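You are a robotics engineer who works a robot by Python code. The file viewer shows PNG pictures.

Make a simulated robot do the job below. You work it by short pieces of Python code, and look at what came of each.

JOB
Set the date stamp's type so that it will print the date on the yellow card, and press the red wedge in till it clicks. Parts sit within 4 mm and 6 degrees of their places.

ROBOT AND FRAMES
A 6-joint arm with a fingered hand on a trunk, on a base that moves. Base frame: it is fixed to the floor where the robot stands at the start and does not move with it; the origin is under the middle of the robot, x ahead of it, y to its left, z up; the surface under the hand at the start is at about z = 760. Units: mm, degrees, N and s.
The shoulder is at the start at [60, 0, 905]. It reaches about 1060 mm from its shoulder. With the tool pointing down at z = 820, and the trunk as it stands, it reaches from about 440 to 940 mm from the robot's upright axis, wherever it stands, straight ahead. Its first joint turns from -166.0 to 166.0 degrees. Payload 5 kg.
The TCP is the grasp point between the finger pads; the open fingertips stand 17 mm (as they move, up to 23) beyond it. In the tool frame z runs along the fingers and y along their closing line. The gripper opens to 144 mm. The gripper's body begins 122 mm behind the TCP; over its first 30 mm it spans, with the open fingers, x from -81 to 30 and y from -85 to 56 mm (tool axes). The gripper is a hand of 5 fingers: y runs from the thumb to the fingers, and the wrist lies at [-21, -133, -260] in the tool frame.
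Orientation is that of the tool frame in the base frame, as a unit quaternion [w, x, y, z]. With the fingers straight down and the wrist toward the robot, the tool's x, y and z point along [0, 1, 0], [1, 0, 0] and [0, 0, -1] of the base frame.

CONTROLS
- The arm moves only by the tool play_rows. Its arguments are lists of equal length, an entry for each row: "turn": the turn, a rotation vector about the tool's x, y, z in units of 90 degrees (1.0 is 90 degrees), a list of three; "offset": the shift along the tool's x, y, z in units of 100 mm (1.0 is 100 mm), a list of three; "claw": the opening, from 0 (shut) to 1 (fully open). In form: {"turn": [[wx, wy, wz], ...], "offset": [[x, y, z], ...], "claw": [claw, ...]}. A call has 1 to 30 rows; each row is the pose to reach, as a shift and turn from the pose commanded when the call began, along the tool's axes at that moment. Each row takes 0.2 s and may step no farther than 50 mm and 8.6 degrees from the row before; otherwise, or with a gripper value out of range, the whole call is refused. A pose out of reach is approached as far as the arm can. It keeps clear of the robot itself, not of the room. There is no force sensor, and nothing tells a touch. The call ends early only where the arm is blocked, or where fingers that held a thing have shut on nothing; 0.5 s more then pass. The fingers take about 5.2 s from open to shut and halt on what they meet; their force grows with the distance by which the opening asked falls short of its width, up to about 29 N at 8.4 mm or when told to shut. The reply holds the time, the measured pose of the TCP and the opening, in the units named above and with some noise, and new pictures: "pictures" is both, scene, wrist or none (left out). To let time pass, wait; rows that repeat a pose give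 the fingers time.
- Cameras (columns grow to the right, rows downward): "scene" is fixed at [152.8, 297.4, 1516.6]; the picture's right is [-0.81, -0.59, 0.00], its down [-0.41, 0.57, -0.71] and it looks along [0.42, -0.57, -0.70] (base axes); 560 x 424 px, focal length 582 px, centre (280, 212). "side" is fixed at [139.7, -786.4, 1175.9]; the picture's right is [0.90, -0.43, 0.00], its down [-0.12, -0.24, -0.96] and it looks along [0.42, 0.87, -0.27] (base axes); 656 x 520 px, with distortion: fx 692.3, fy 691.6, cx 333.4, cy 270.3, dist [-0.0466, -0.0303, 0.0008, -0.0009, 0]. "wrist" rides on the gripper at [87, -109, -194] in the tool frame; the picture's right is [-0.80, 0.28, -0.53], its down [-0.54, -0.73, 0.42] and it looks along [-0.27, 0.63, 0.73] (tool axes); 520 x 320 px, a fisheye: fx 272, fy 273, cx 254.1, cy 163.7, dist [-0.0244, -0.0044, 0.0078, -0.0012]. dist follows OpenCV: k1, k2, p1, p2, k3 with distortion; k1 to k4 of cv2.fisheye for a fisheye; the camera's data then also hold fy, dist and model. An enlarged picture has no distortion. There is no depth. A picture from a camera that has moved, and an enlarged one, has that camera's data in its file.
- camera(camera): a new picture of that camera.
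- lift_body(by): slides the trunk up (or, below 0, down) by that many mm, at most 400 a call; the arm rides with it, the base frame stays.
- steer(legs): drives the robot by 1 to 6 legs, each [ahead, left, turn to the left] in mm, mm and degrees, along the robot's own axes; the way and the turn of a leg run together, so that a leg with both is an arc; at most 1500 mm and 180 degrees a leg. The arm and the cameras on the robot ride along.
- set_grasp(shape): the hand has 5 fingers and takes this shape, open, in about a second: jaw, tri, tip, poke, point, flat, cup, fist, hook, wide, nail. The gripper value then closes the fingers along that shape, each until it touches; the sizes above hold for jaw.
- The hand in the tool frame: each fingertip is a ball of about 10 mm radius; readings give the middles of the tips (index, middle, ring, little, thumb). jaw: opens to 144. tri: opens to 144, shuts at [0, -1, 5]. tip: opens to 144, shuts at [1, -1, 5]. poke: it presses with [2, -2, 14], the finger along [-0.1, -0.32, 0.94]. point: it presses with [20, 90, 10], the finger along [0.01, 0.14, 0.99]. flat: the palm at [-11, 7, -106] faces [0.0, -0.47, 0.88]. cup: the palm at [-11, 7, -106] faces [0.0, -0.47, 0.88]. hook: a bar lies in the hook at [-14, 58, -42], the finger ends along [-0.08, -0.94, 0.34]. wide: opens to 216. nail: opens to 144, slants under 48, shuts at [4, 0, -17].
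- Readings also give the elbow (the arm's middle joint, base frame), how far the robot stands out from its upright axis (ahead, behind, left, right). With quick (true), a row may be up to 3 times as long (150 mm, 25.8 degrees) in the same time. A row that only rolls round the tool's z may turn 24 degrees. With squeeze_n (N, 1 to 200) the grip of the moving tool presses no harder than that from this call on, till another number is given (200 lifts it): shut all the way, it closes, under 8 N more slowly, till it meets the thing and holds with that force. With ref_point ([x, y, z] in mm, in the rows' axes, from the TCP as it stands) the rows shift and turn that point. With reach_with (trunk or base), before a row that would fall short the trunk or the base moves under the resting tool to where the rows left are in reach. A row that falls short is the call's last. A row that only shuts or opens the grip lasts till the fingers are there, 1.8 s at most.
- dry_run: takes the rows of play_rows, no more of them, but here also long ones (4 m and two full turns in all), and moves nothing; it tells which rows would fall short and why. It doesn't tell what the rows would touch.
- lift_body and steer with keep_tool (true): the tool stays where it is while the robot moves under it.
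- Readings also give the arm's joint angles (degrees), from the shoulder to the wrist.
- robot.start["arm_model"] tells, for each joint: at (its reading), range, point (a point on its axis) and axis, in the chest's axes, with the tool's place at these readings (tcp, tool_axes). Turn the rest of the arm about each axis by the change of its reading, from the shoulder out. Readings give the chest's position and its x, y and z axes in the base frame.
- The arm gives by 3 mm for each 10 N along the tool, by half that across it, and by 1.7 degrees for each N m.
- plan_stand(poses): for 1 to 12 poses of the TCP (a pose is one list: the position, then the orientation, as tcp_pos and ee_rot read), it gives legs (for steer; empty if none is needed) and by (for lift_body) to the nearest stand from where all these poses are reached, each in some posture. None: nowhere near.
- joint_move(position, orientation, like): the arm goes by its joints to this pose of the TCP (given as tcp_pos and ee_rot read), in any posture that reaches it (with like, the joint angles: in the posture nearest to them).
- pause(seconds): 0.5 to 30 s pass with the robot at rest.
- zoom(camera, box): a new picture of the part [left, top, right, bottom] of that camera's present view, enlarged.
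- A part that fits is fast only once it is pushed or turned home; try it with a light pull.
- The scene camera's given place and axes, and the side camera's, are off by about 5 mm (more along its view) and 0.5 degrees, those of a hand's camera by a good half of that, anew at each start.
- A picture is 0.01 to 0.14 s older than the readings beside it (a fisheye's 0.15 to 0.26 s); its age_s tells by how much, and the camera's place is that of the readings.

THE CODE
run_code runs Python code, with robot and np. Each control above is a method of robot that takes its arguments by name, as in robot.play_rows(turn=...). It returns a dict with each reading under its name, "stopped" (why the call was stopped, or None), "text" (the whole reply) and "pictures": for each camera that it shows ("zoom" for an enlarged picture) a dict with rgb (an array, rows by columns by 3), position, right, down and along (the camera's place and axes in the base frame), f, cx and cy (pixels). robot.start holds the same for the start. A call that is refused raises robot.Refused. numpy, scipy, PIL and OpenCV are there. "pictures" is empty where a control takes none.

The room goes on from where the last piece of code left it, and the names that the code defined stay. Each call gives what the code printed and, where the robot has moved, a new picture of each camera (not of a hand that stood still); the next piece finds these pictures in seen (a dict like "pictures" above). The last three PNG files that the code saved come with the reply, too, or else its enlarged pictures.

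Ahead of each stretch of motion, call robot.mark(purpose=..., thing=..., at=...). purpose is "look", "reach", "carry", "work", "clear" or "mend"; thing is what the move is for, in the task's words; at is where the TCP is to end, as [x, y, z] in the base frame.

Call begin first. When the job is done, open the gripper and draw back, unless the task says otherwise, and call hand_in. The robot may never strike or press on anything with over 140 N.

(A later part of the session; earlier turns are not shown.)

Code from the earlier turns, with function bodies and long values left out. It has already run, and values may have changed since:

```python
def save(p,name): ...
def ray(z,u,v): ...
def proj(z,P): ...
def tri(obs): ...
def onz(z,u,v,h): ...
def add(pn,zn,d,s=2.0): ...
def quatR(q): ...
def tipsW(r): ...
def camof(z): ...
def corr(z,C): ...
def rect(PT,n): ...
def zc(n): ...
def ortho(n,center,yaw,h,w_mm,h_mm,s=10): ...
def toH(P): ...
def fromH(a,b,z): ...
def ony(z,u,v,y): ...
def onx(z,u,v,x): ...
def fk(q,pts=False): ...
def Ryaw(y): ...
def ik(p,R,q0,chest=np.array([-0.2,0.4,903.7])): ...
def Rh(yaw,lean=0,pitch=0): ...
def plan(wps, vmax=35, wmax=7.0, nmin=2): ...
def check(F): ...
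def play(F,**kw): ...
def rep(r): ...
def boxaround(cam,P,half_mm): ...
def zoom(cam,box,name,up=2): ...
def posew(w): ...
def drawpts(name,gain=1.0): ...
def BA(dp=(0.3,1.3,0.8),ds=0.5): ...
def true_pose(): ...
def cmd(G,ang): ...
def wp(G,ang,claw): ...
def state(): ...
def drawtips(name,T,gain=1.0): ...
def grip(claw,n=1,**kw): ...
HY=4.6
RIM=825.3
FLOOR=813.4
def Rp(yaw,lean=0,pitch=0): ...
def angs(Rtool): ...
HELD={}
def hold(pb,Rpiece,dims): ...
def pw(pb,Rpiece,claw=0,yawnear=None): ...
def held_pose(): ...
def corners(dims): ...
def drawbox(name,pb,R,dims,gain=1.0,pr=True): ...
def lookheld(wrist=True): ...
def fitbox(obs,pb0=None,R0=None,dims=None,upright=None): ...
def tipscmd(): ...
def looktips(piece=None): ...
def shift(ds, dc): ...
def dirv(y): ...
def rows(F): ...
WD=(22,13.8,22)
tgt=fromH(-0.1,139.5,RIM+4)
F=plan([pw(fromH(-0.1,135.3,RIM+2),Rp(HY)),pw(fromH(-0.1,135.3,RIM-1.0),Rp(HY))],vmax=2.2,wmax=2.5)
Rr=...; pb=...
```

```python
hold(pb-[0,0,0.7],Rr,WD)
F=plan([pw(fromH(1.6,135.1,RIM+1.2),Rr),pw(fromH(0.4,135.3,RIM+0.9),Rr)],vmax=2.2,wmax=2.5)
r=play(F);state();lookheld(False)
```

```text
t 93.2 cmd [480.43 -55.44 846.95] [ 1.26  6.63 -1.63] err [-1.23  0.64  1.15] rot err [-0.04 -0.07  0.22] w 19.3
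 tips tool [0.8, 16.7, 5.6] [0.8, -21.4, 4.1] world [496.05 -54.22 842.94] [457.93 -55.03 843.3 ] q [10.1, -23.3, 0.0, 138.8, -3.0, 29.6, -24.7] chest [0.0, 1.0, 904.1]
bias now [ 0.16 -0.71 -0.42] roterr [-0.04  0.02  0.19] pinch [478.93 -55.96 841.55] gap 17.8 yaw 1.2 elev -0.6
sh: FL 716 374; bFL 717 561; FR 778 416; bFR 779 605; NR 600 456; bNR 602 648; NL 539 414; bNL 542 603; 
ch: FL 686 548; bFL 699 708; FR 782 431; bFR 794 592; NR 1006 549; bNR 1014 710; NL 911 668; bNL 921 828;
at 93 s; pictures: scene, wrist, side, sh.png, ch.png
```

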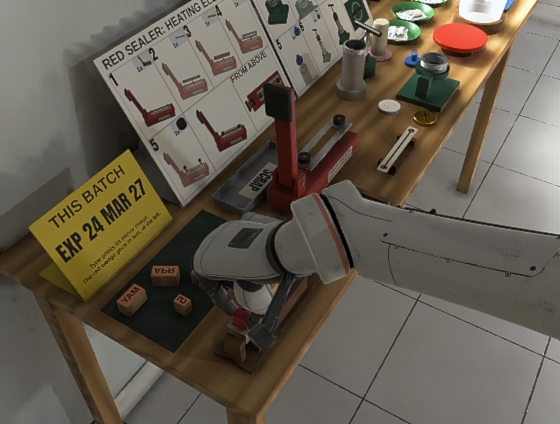

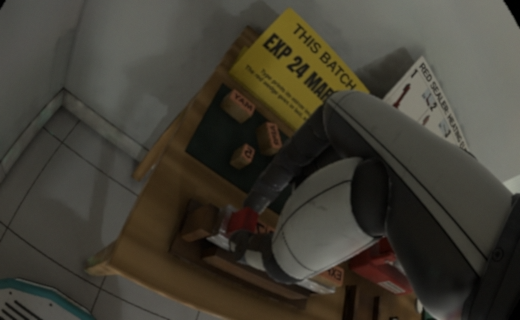

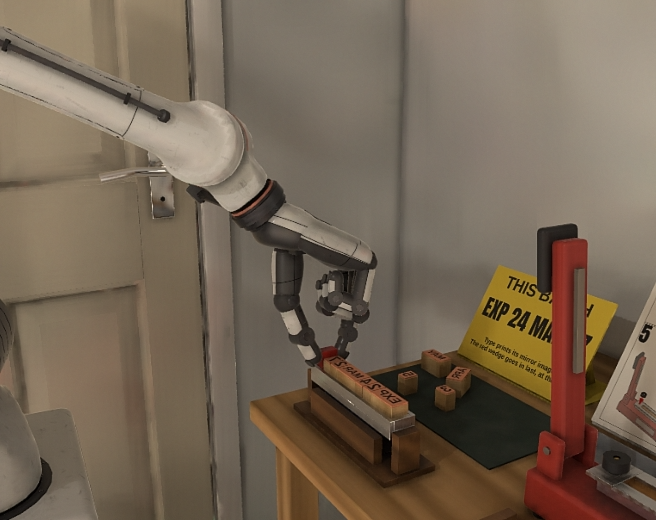

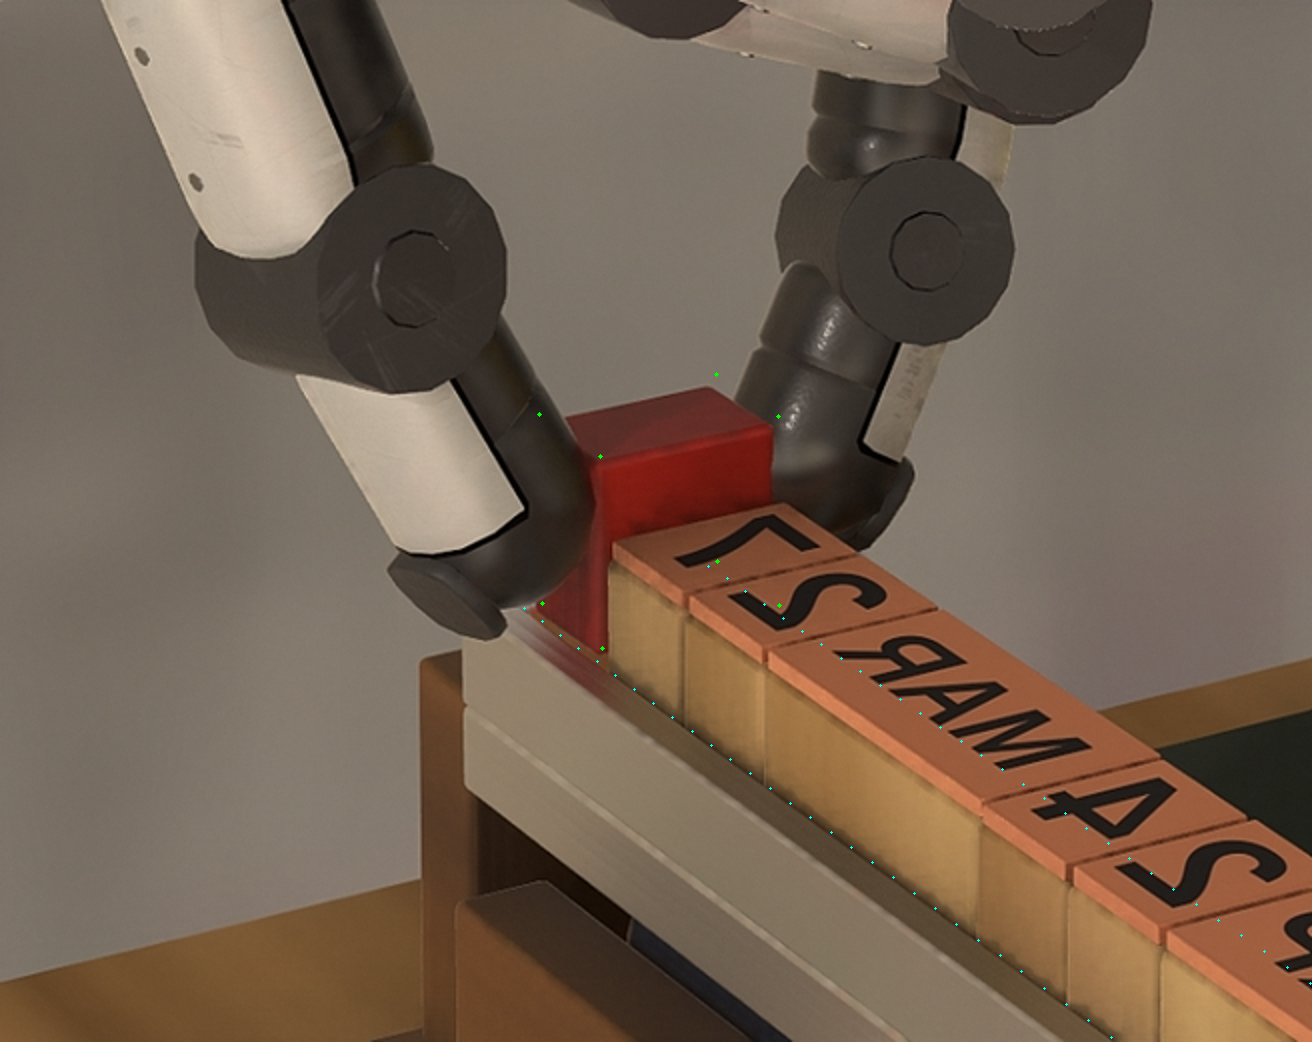

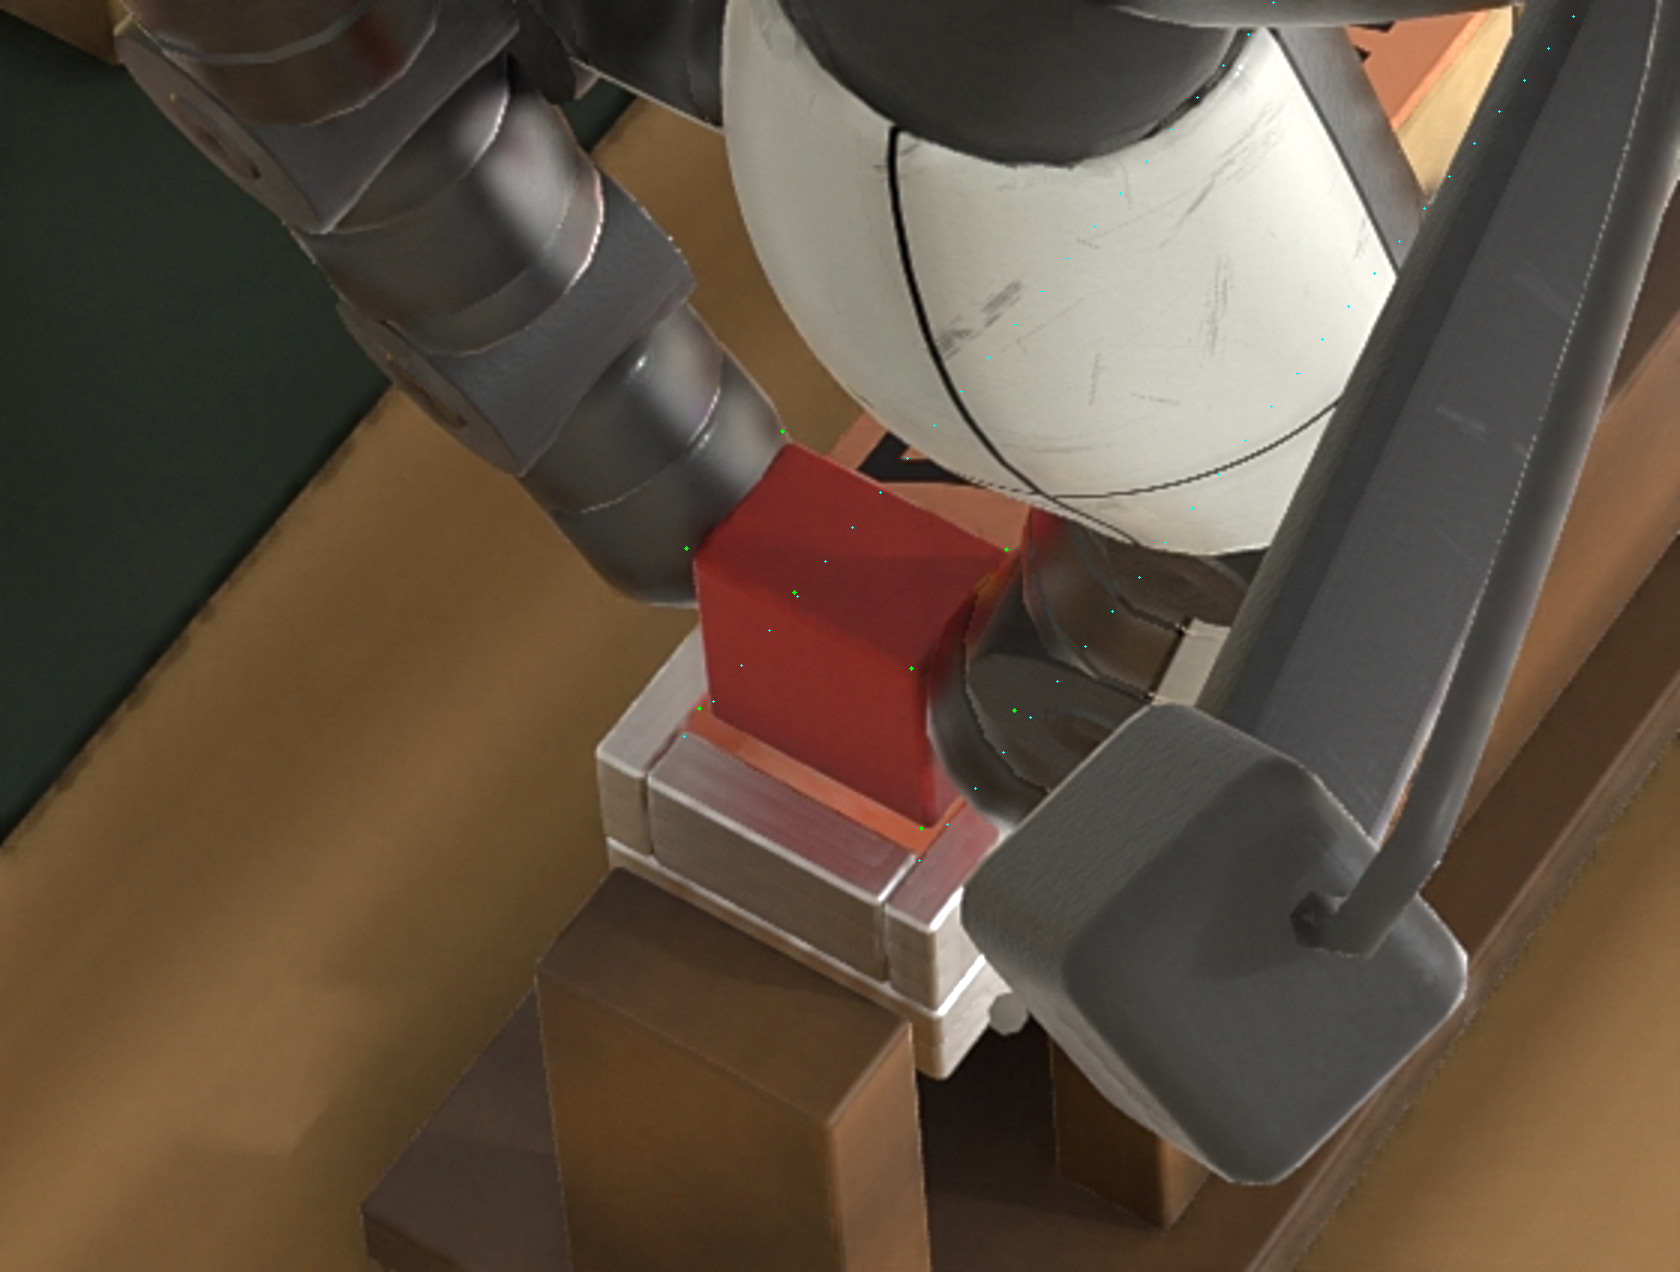

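```python
pb,Rw=fitbox(dict(sh={'FL':(709,386),'FR':(773,426),'NR':(596,463),'bNL':(537,606),'bNR':(599,652)},ch={'FL':(694,559),'FR':(792,442),'NL':(920,672),'bFL':(713,714),'bNL':(929,829)}))
print(list(corners(WD).keys()))
hold(pb,Rw,WD)
lookheld()
```

```text
rms 1.04 max 2.7 pb [480.45 -54.97 825.63] slot [ -0.5  134.92 825.63] rot about a,b,z [-0.36  0.1  -0.25] wrist off [0. 0. 0.]
 bottom corners [array([ 10.5, 141.8, 825.6]), array([ 10.5, 128. , 825.7]), array([-11.5, 128.1, 825.7]), array([-11.5, 141.9, 825.6])]
['FL', 'bFL', 'FR', 'bFR', 'NR', 'bNR', 'NL', 'bNL']
sh: FL 724 382; bFL 724 571; FR 786 423; bFR 786 614; NR 608 462; bNR 609 654; NL 547 420; bNL 548 611; 
ch: FL 676 556; bFL 694 715; FR 772 438; bFR 788 598; NR 997 554; bNR 1008 714; NL 902 674; bNL 915 833; 
wh: FL 628 277; bFL 472 346; FR 749 355; bFR 589 419; NR 690 593; bNR 525 645; NL 560 514; bNL 400 573;
at 93 s; pictures: sh.png, ch.png, wh.png
```

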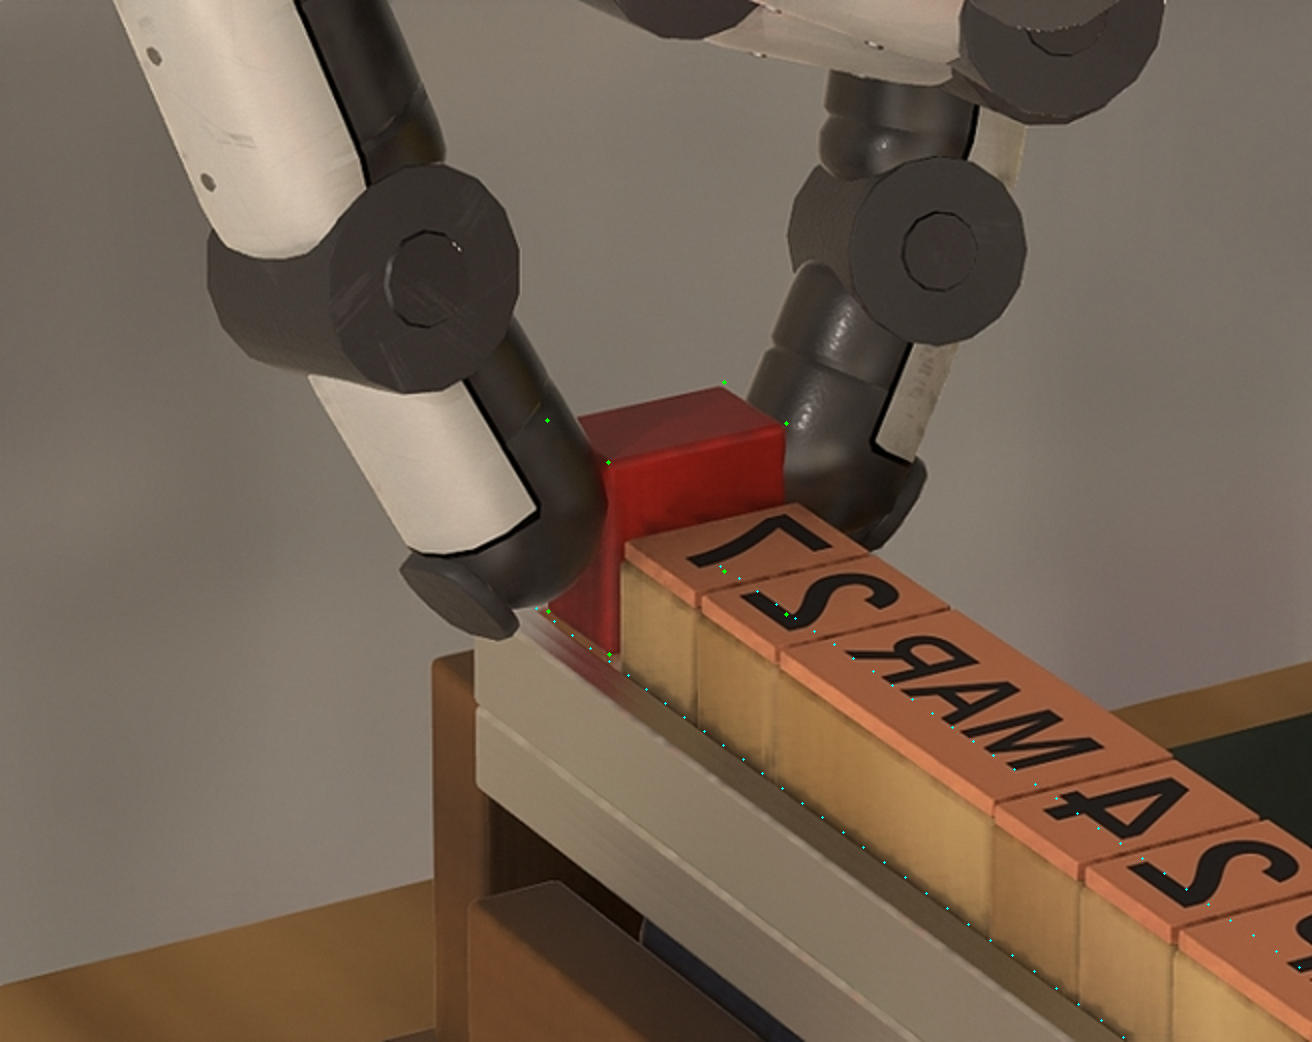

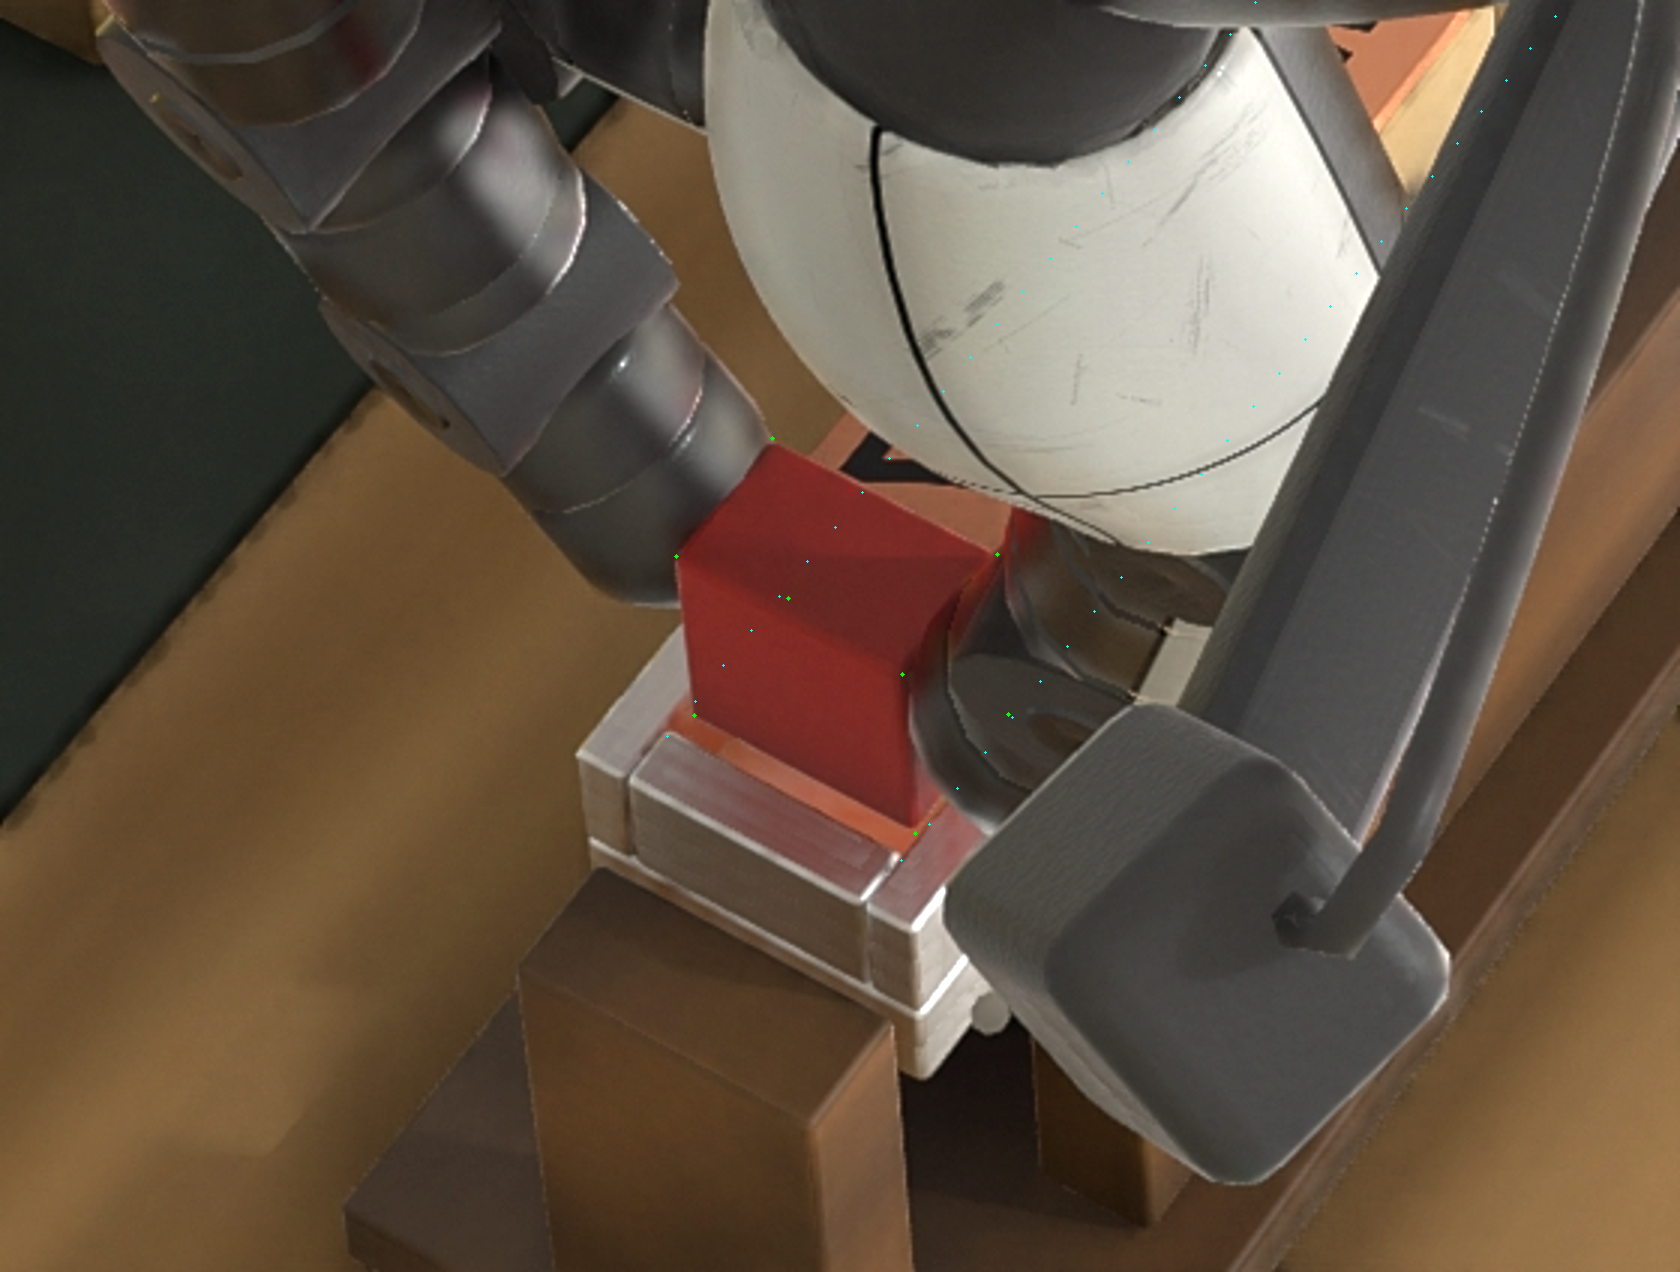

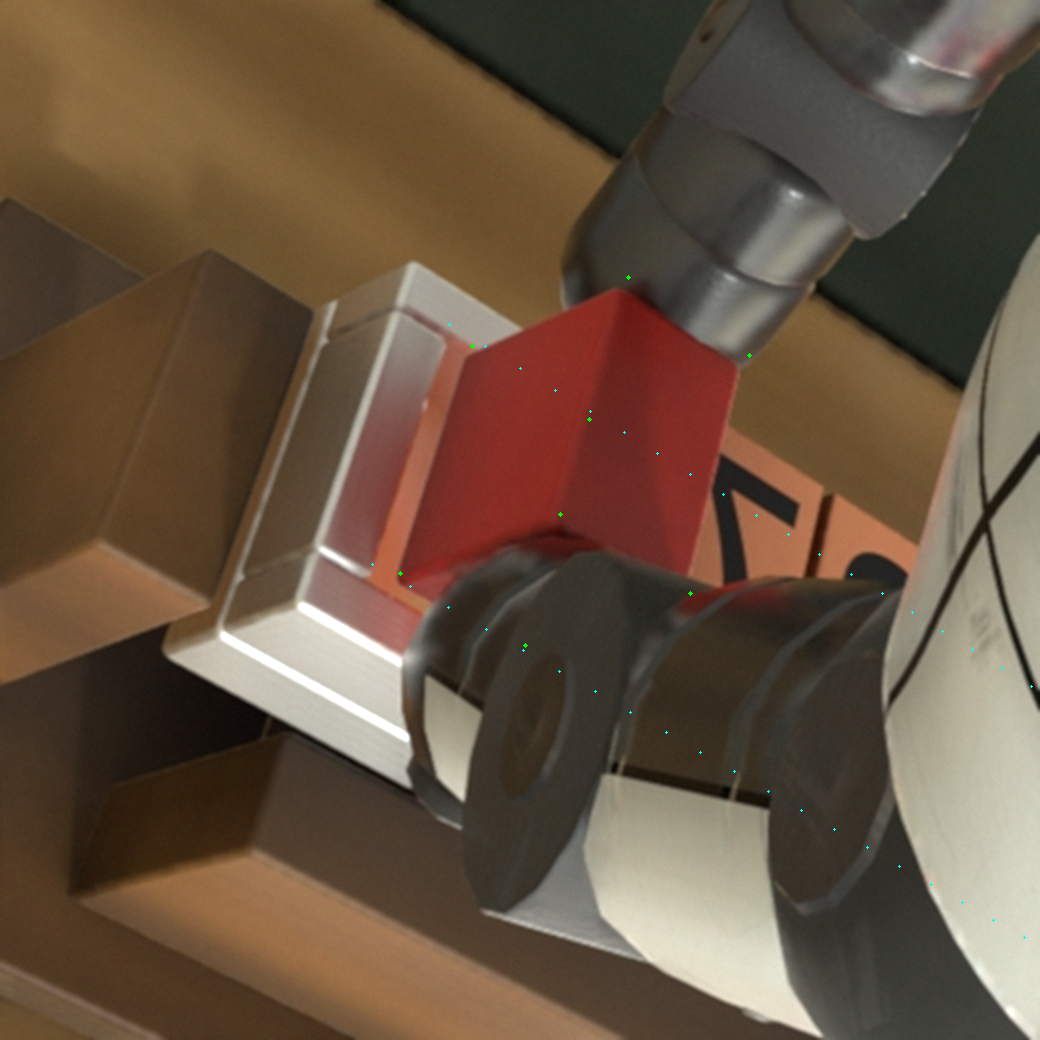

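```python
w=pw(fromH(-0.3,135.2,RIM-2.5),Rw)
robot.mark(purpose='carry',thing='red wedge',at=[float(x) for x in pw(fromH(-0.3,135.2,FLOOR+4.5),Rw)[0]])
F=plan([w],vmax=3);F[:,6]=0
print(F)
play(F)
lookheld()
```

```text
[[480.47 -55.38 846.38   1.26   6.63  -1.63   0.  ]
 [480.58 -55.2  844.69   1.26   6.63  -1.63   0.  ]
 [480.61 -55.14 844.12   1.26   6.63  -1.63   0.  ]]
t 93.9 cmd [480.61 -55.14 844.12] [ 1.26  6.63 -1.63] err [-0.81 -0.16  0.58] rot err [-0.2  -0.08  0.22] w 19.3
 tips tool [0.8, 16.7, 5.6] [0.8, -21.4, 4.1] world [496.65 -54.74 839.54] [458.53 -55.54 839.9 ] q [10.1, -23.1, 0.0, 139.0, -2.9, 29.0, -24.5] chest [0.0, 1.0, 904.1]
sh: FL 717 383; bFL 717 570; FR 779 424; bFR 779 613; NR 602 463; bNR 604 653; NL 542 421; bNL 544 610; 
ch: FL 674 561; bFL 692 720; FR 770 443; bFR 786 603; NR 994 559; bNR 1005 718; NL 899 679; bNL 913 837; 
wh: FL 627 293; bFL 472 361; FR 747 371; bFR 588 433; NR 689 607; bNR 525 659; NL 560 530; bNL 400 587;
at 94 s; pictures: scene, wrist, side, sh.png, ch.png, wh.png
```

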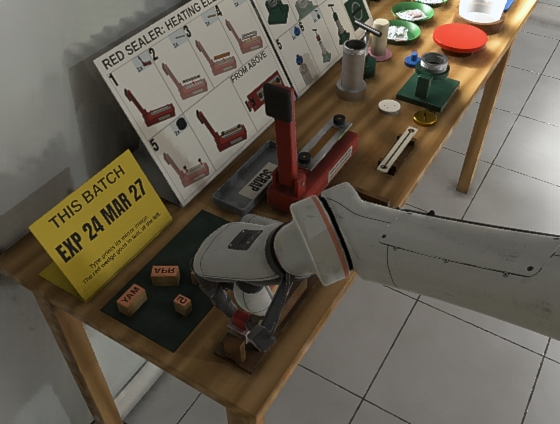

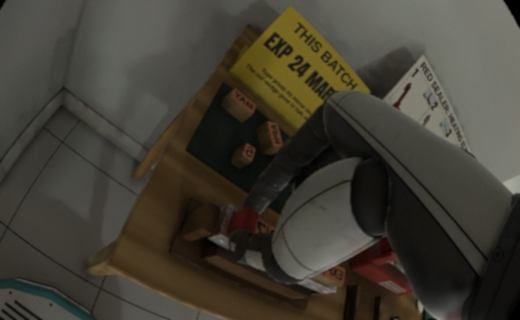

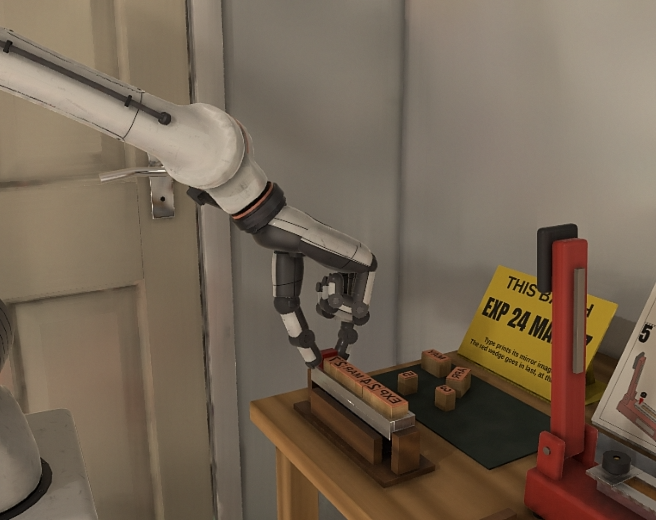

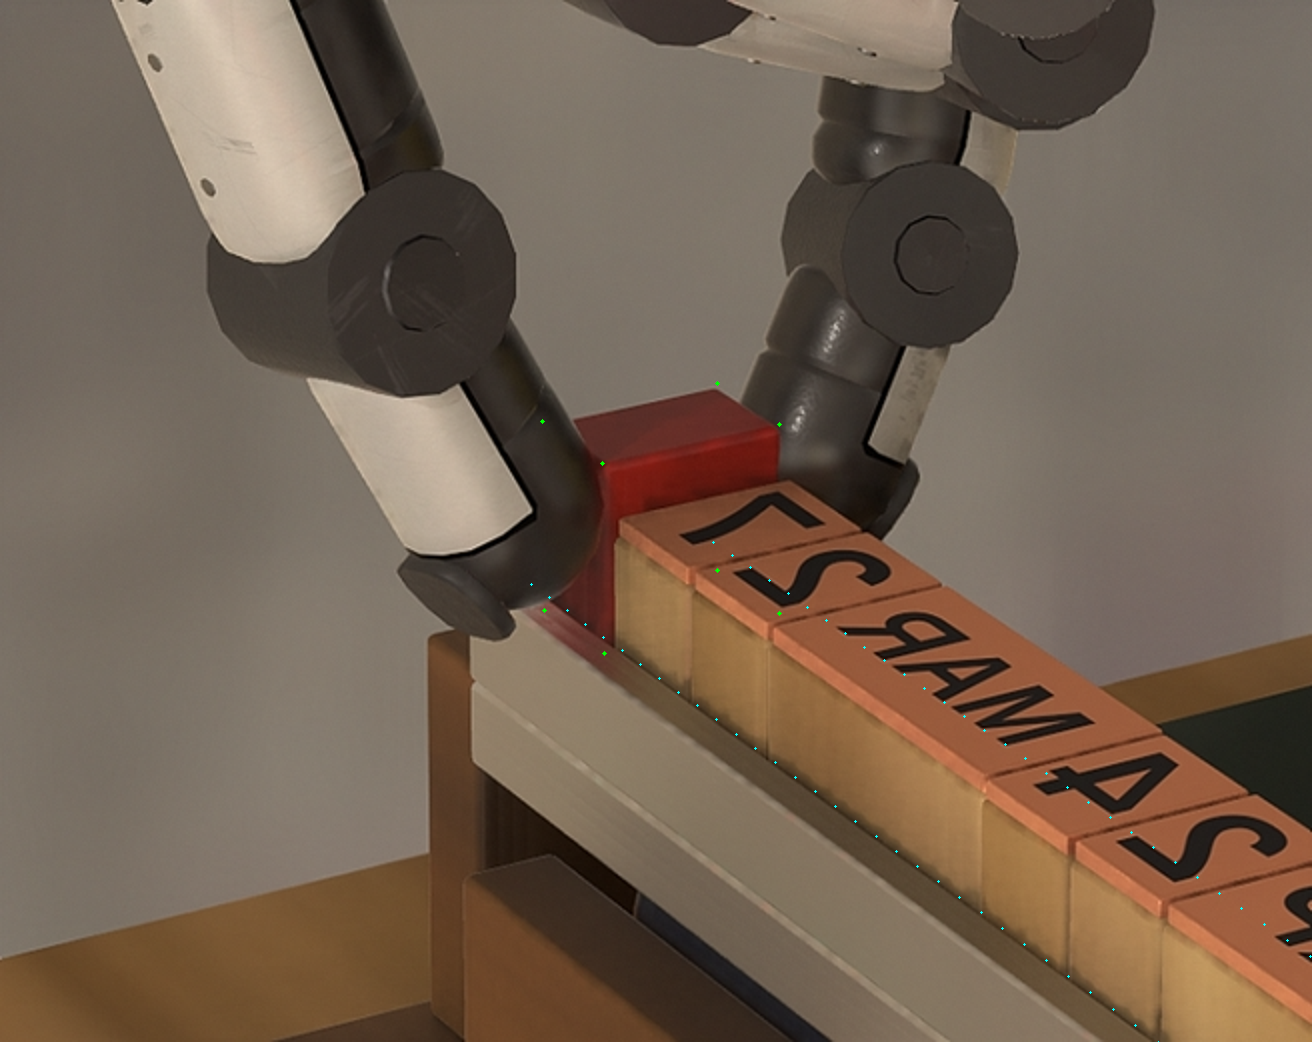

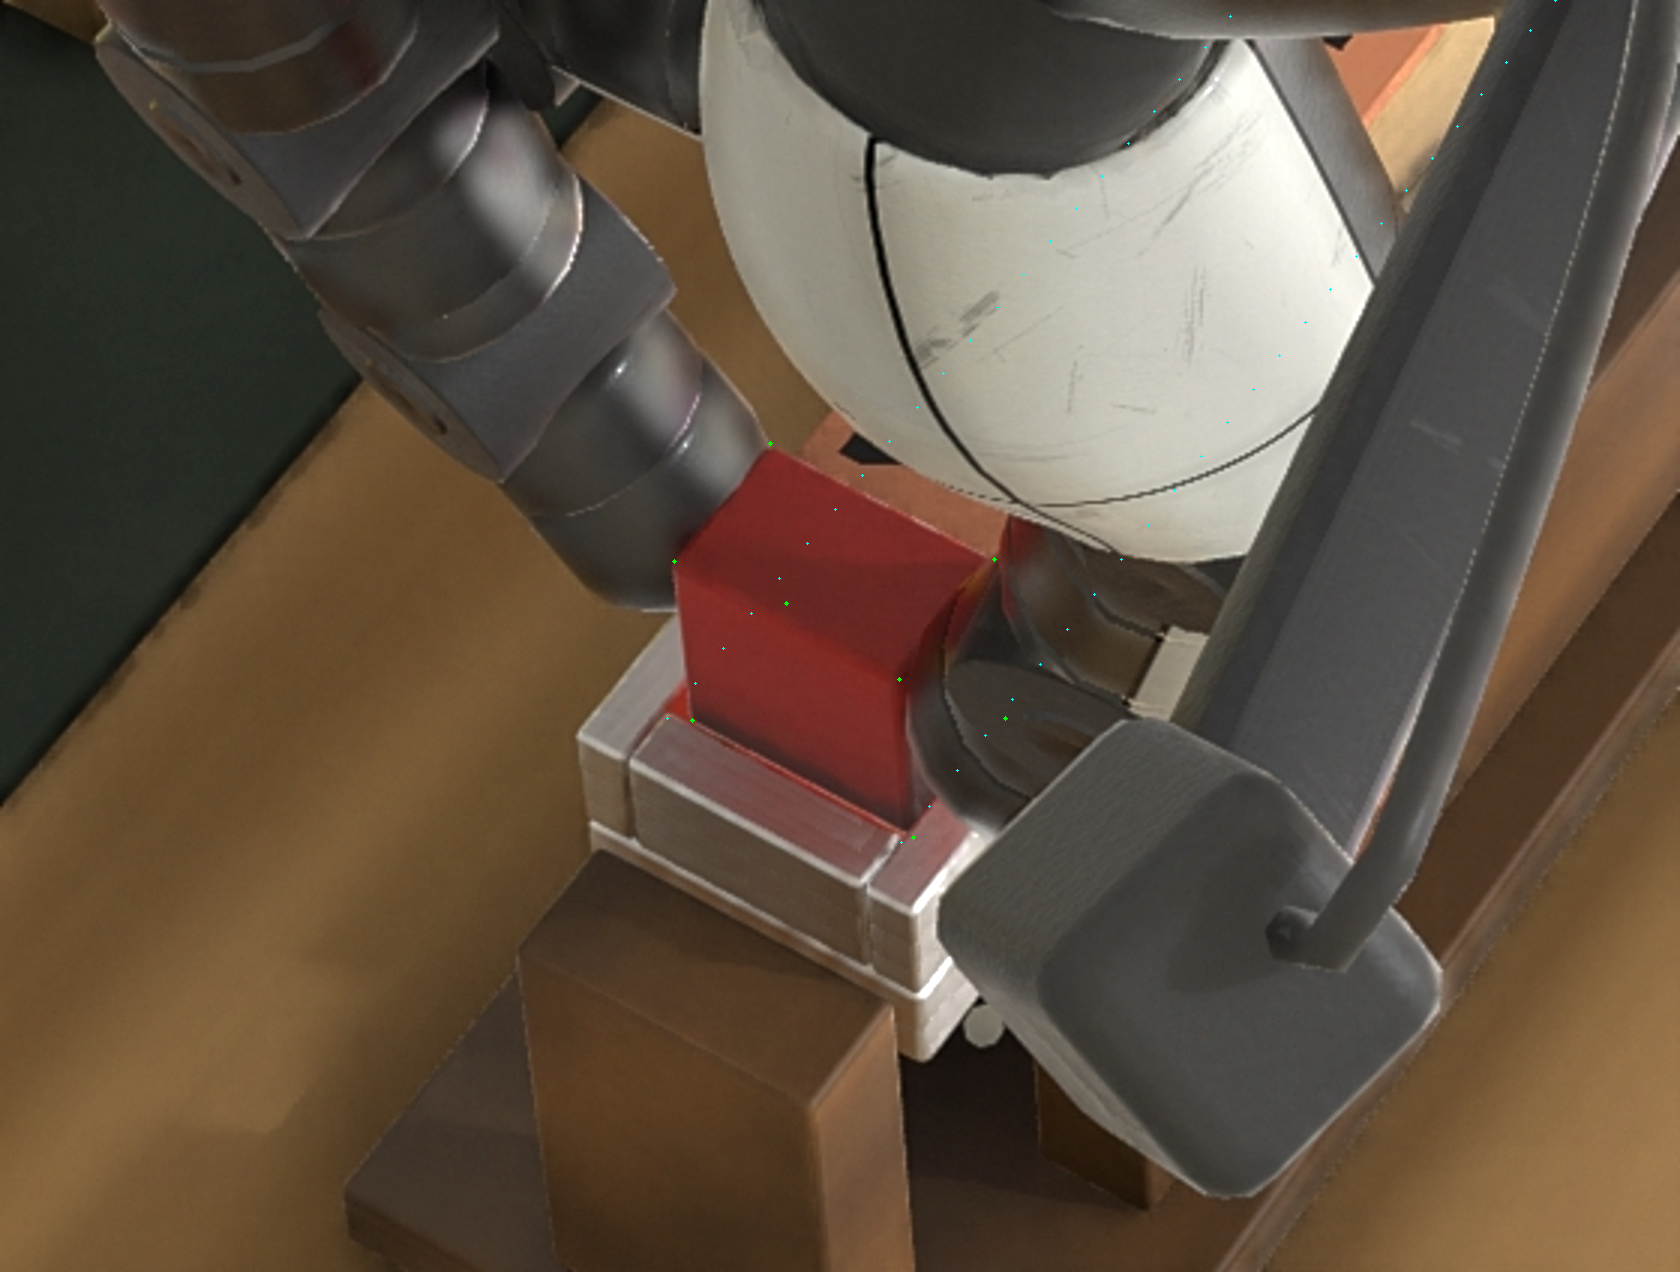

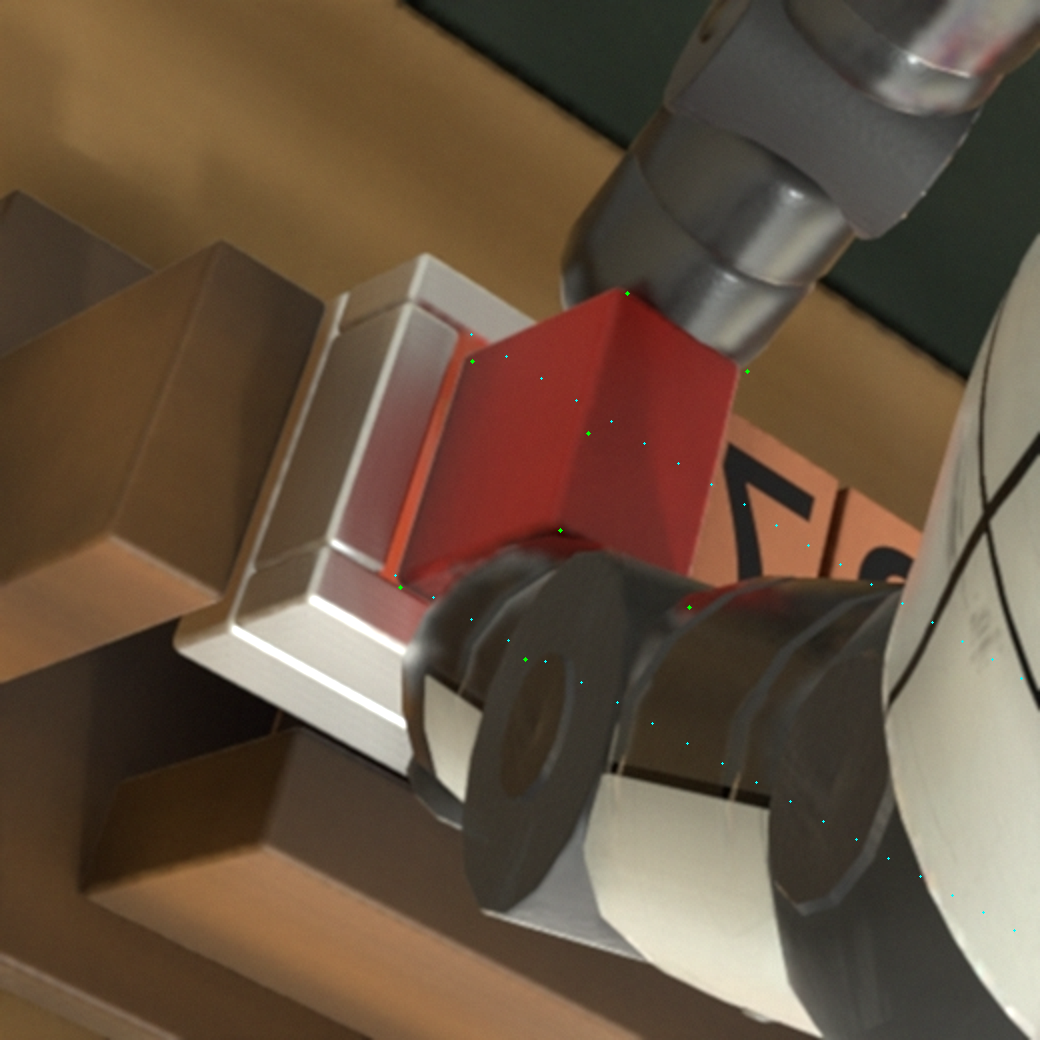

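```python
w=pw(fromH(-0.3,135.3,FLOOR+4.8),Rw)
F=plan([w],vmax=4);F[:,6]=0
play(F)
lookheld()
```

```text
t 95.0 cmd [480.6  -55.04 839.52] [ 1.26  6.63 -1.63] err [0.3  0.24 0.28] rot err [-0.2  -0.08  0.22] w 19.3
 tips tool [1.2, 16.9, 5.1] [0.8, -21.4, 4.1] world [497.93 -53.77 835.1 ] [459.63 -55.04 835.  ] q [10.0, -22.8, 0.0, 139.4, -2.7, 28.1, -24.2] chest [-0.1, 1.0, 904.2]
sh: FL 723 374; bFL 724 562; FR 786 415; bFR 786 605; NR 608 455; bNR 609 646; NL 547 412; bNL 549 602; 
ch: FL 677 560; bFL 694 718; FR 773 443; bFR 788 601; NR 995 559; bNR 1007 717; NL 901 679; bNL 915 836; 
wh: FL 623 306; bFL 467 374; FR 744 385; bFR 584 446; NR 685 623; bNR 520 673; NL 555 546; bNL 395 602;
at 95 s; pictures: scene, wrist, side, sh.png, ch.png, wh.png
```

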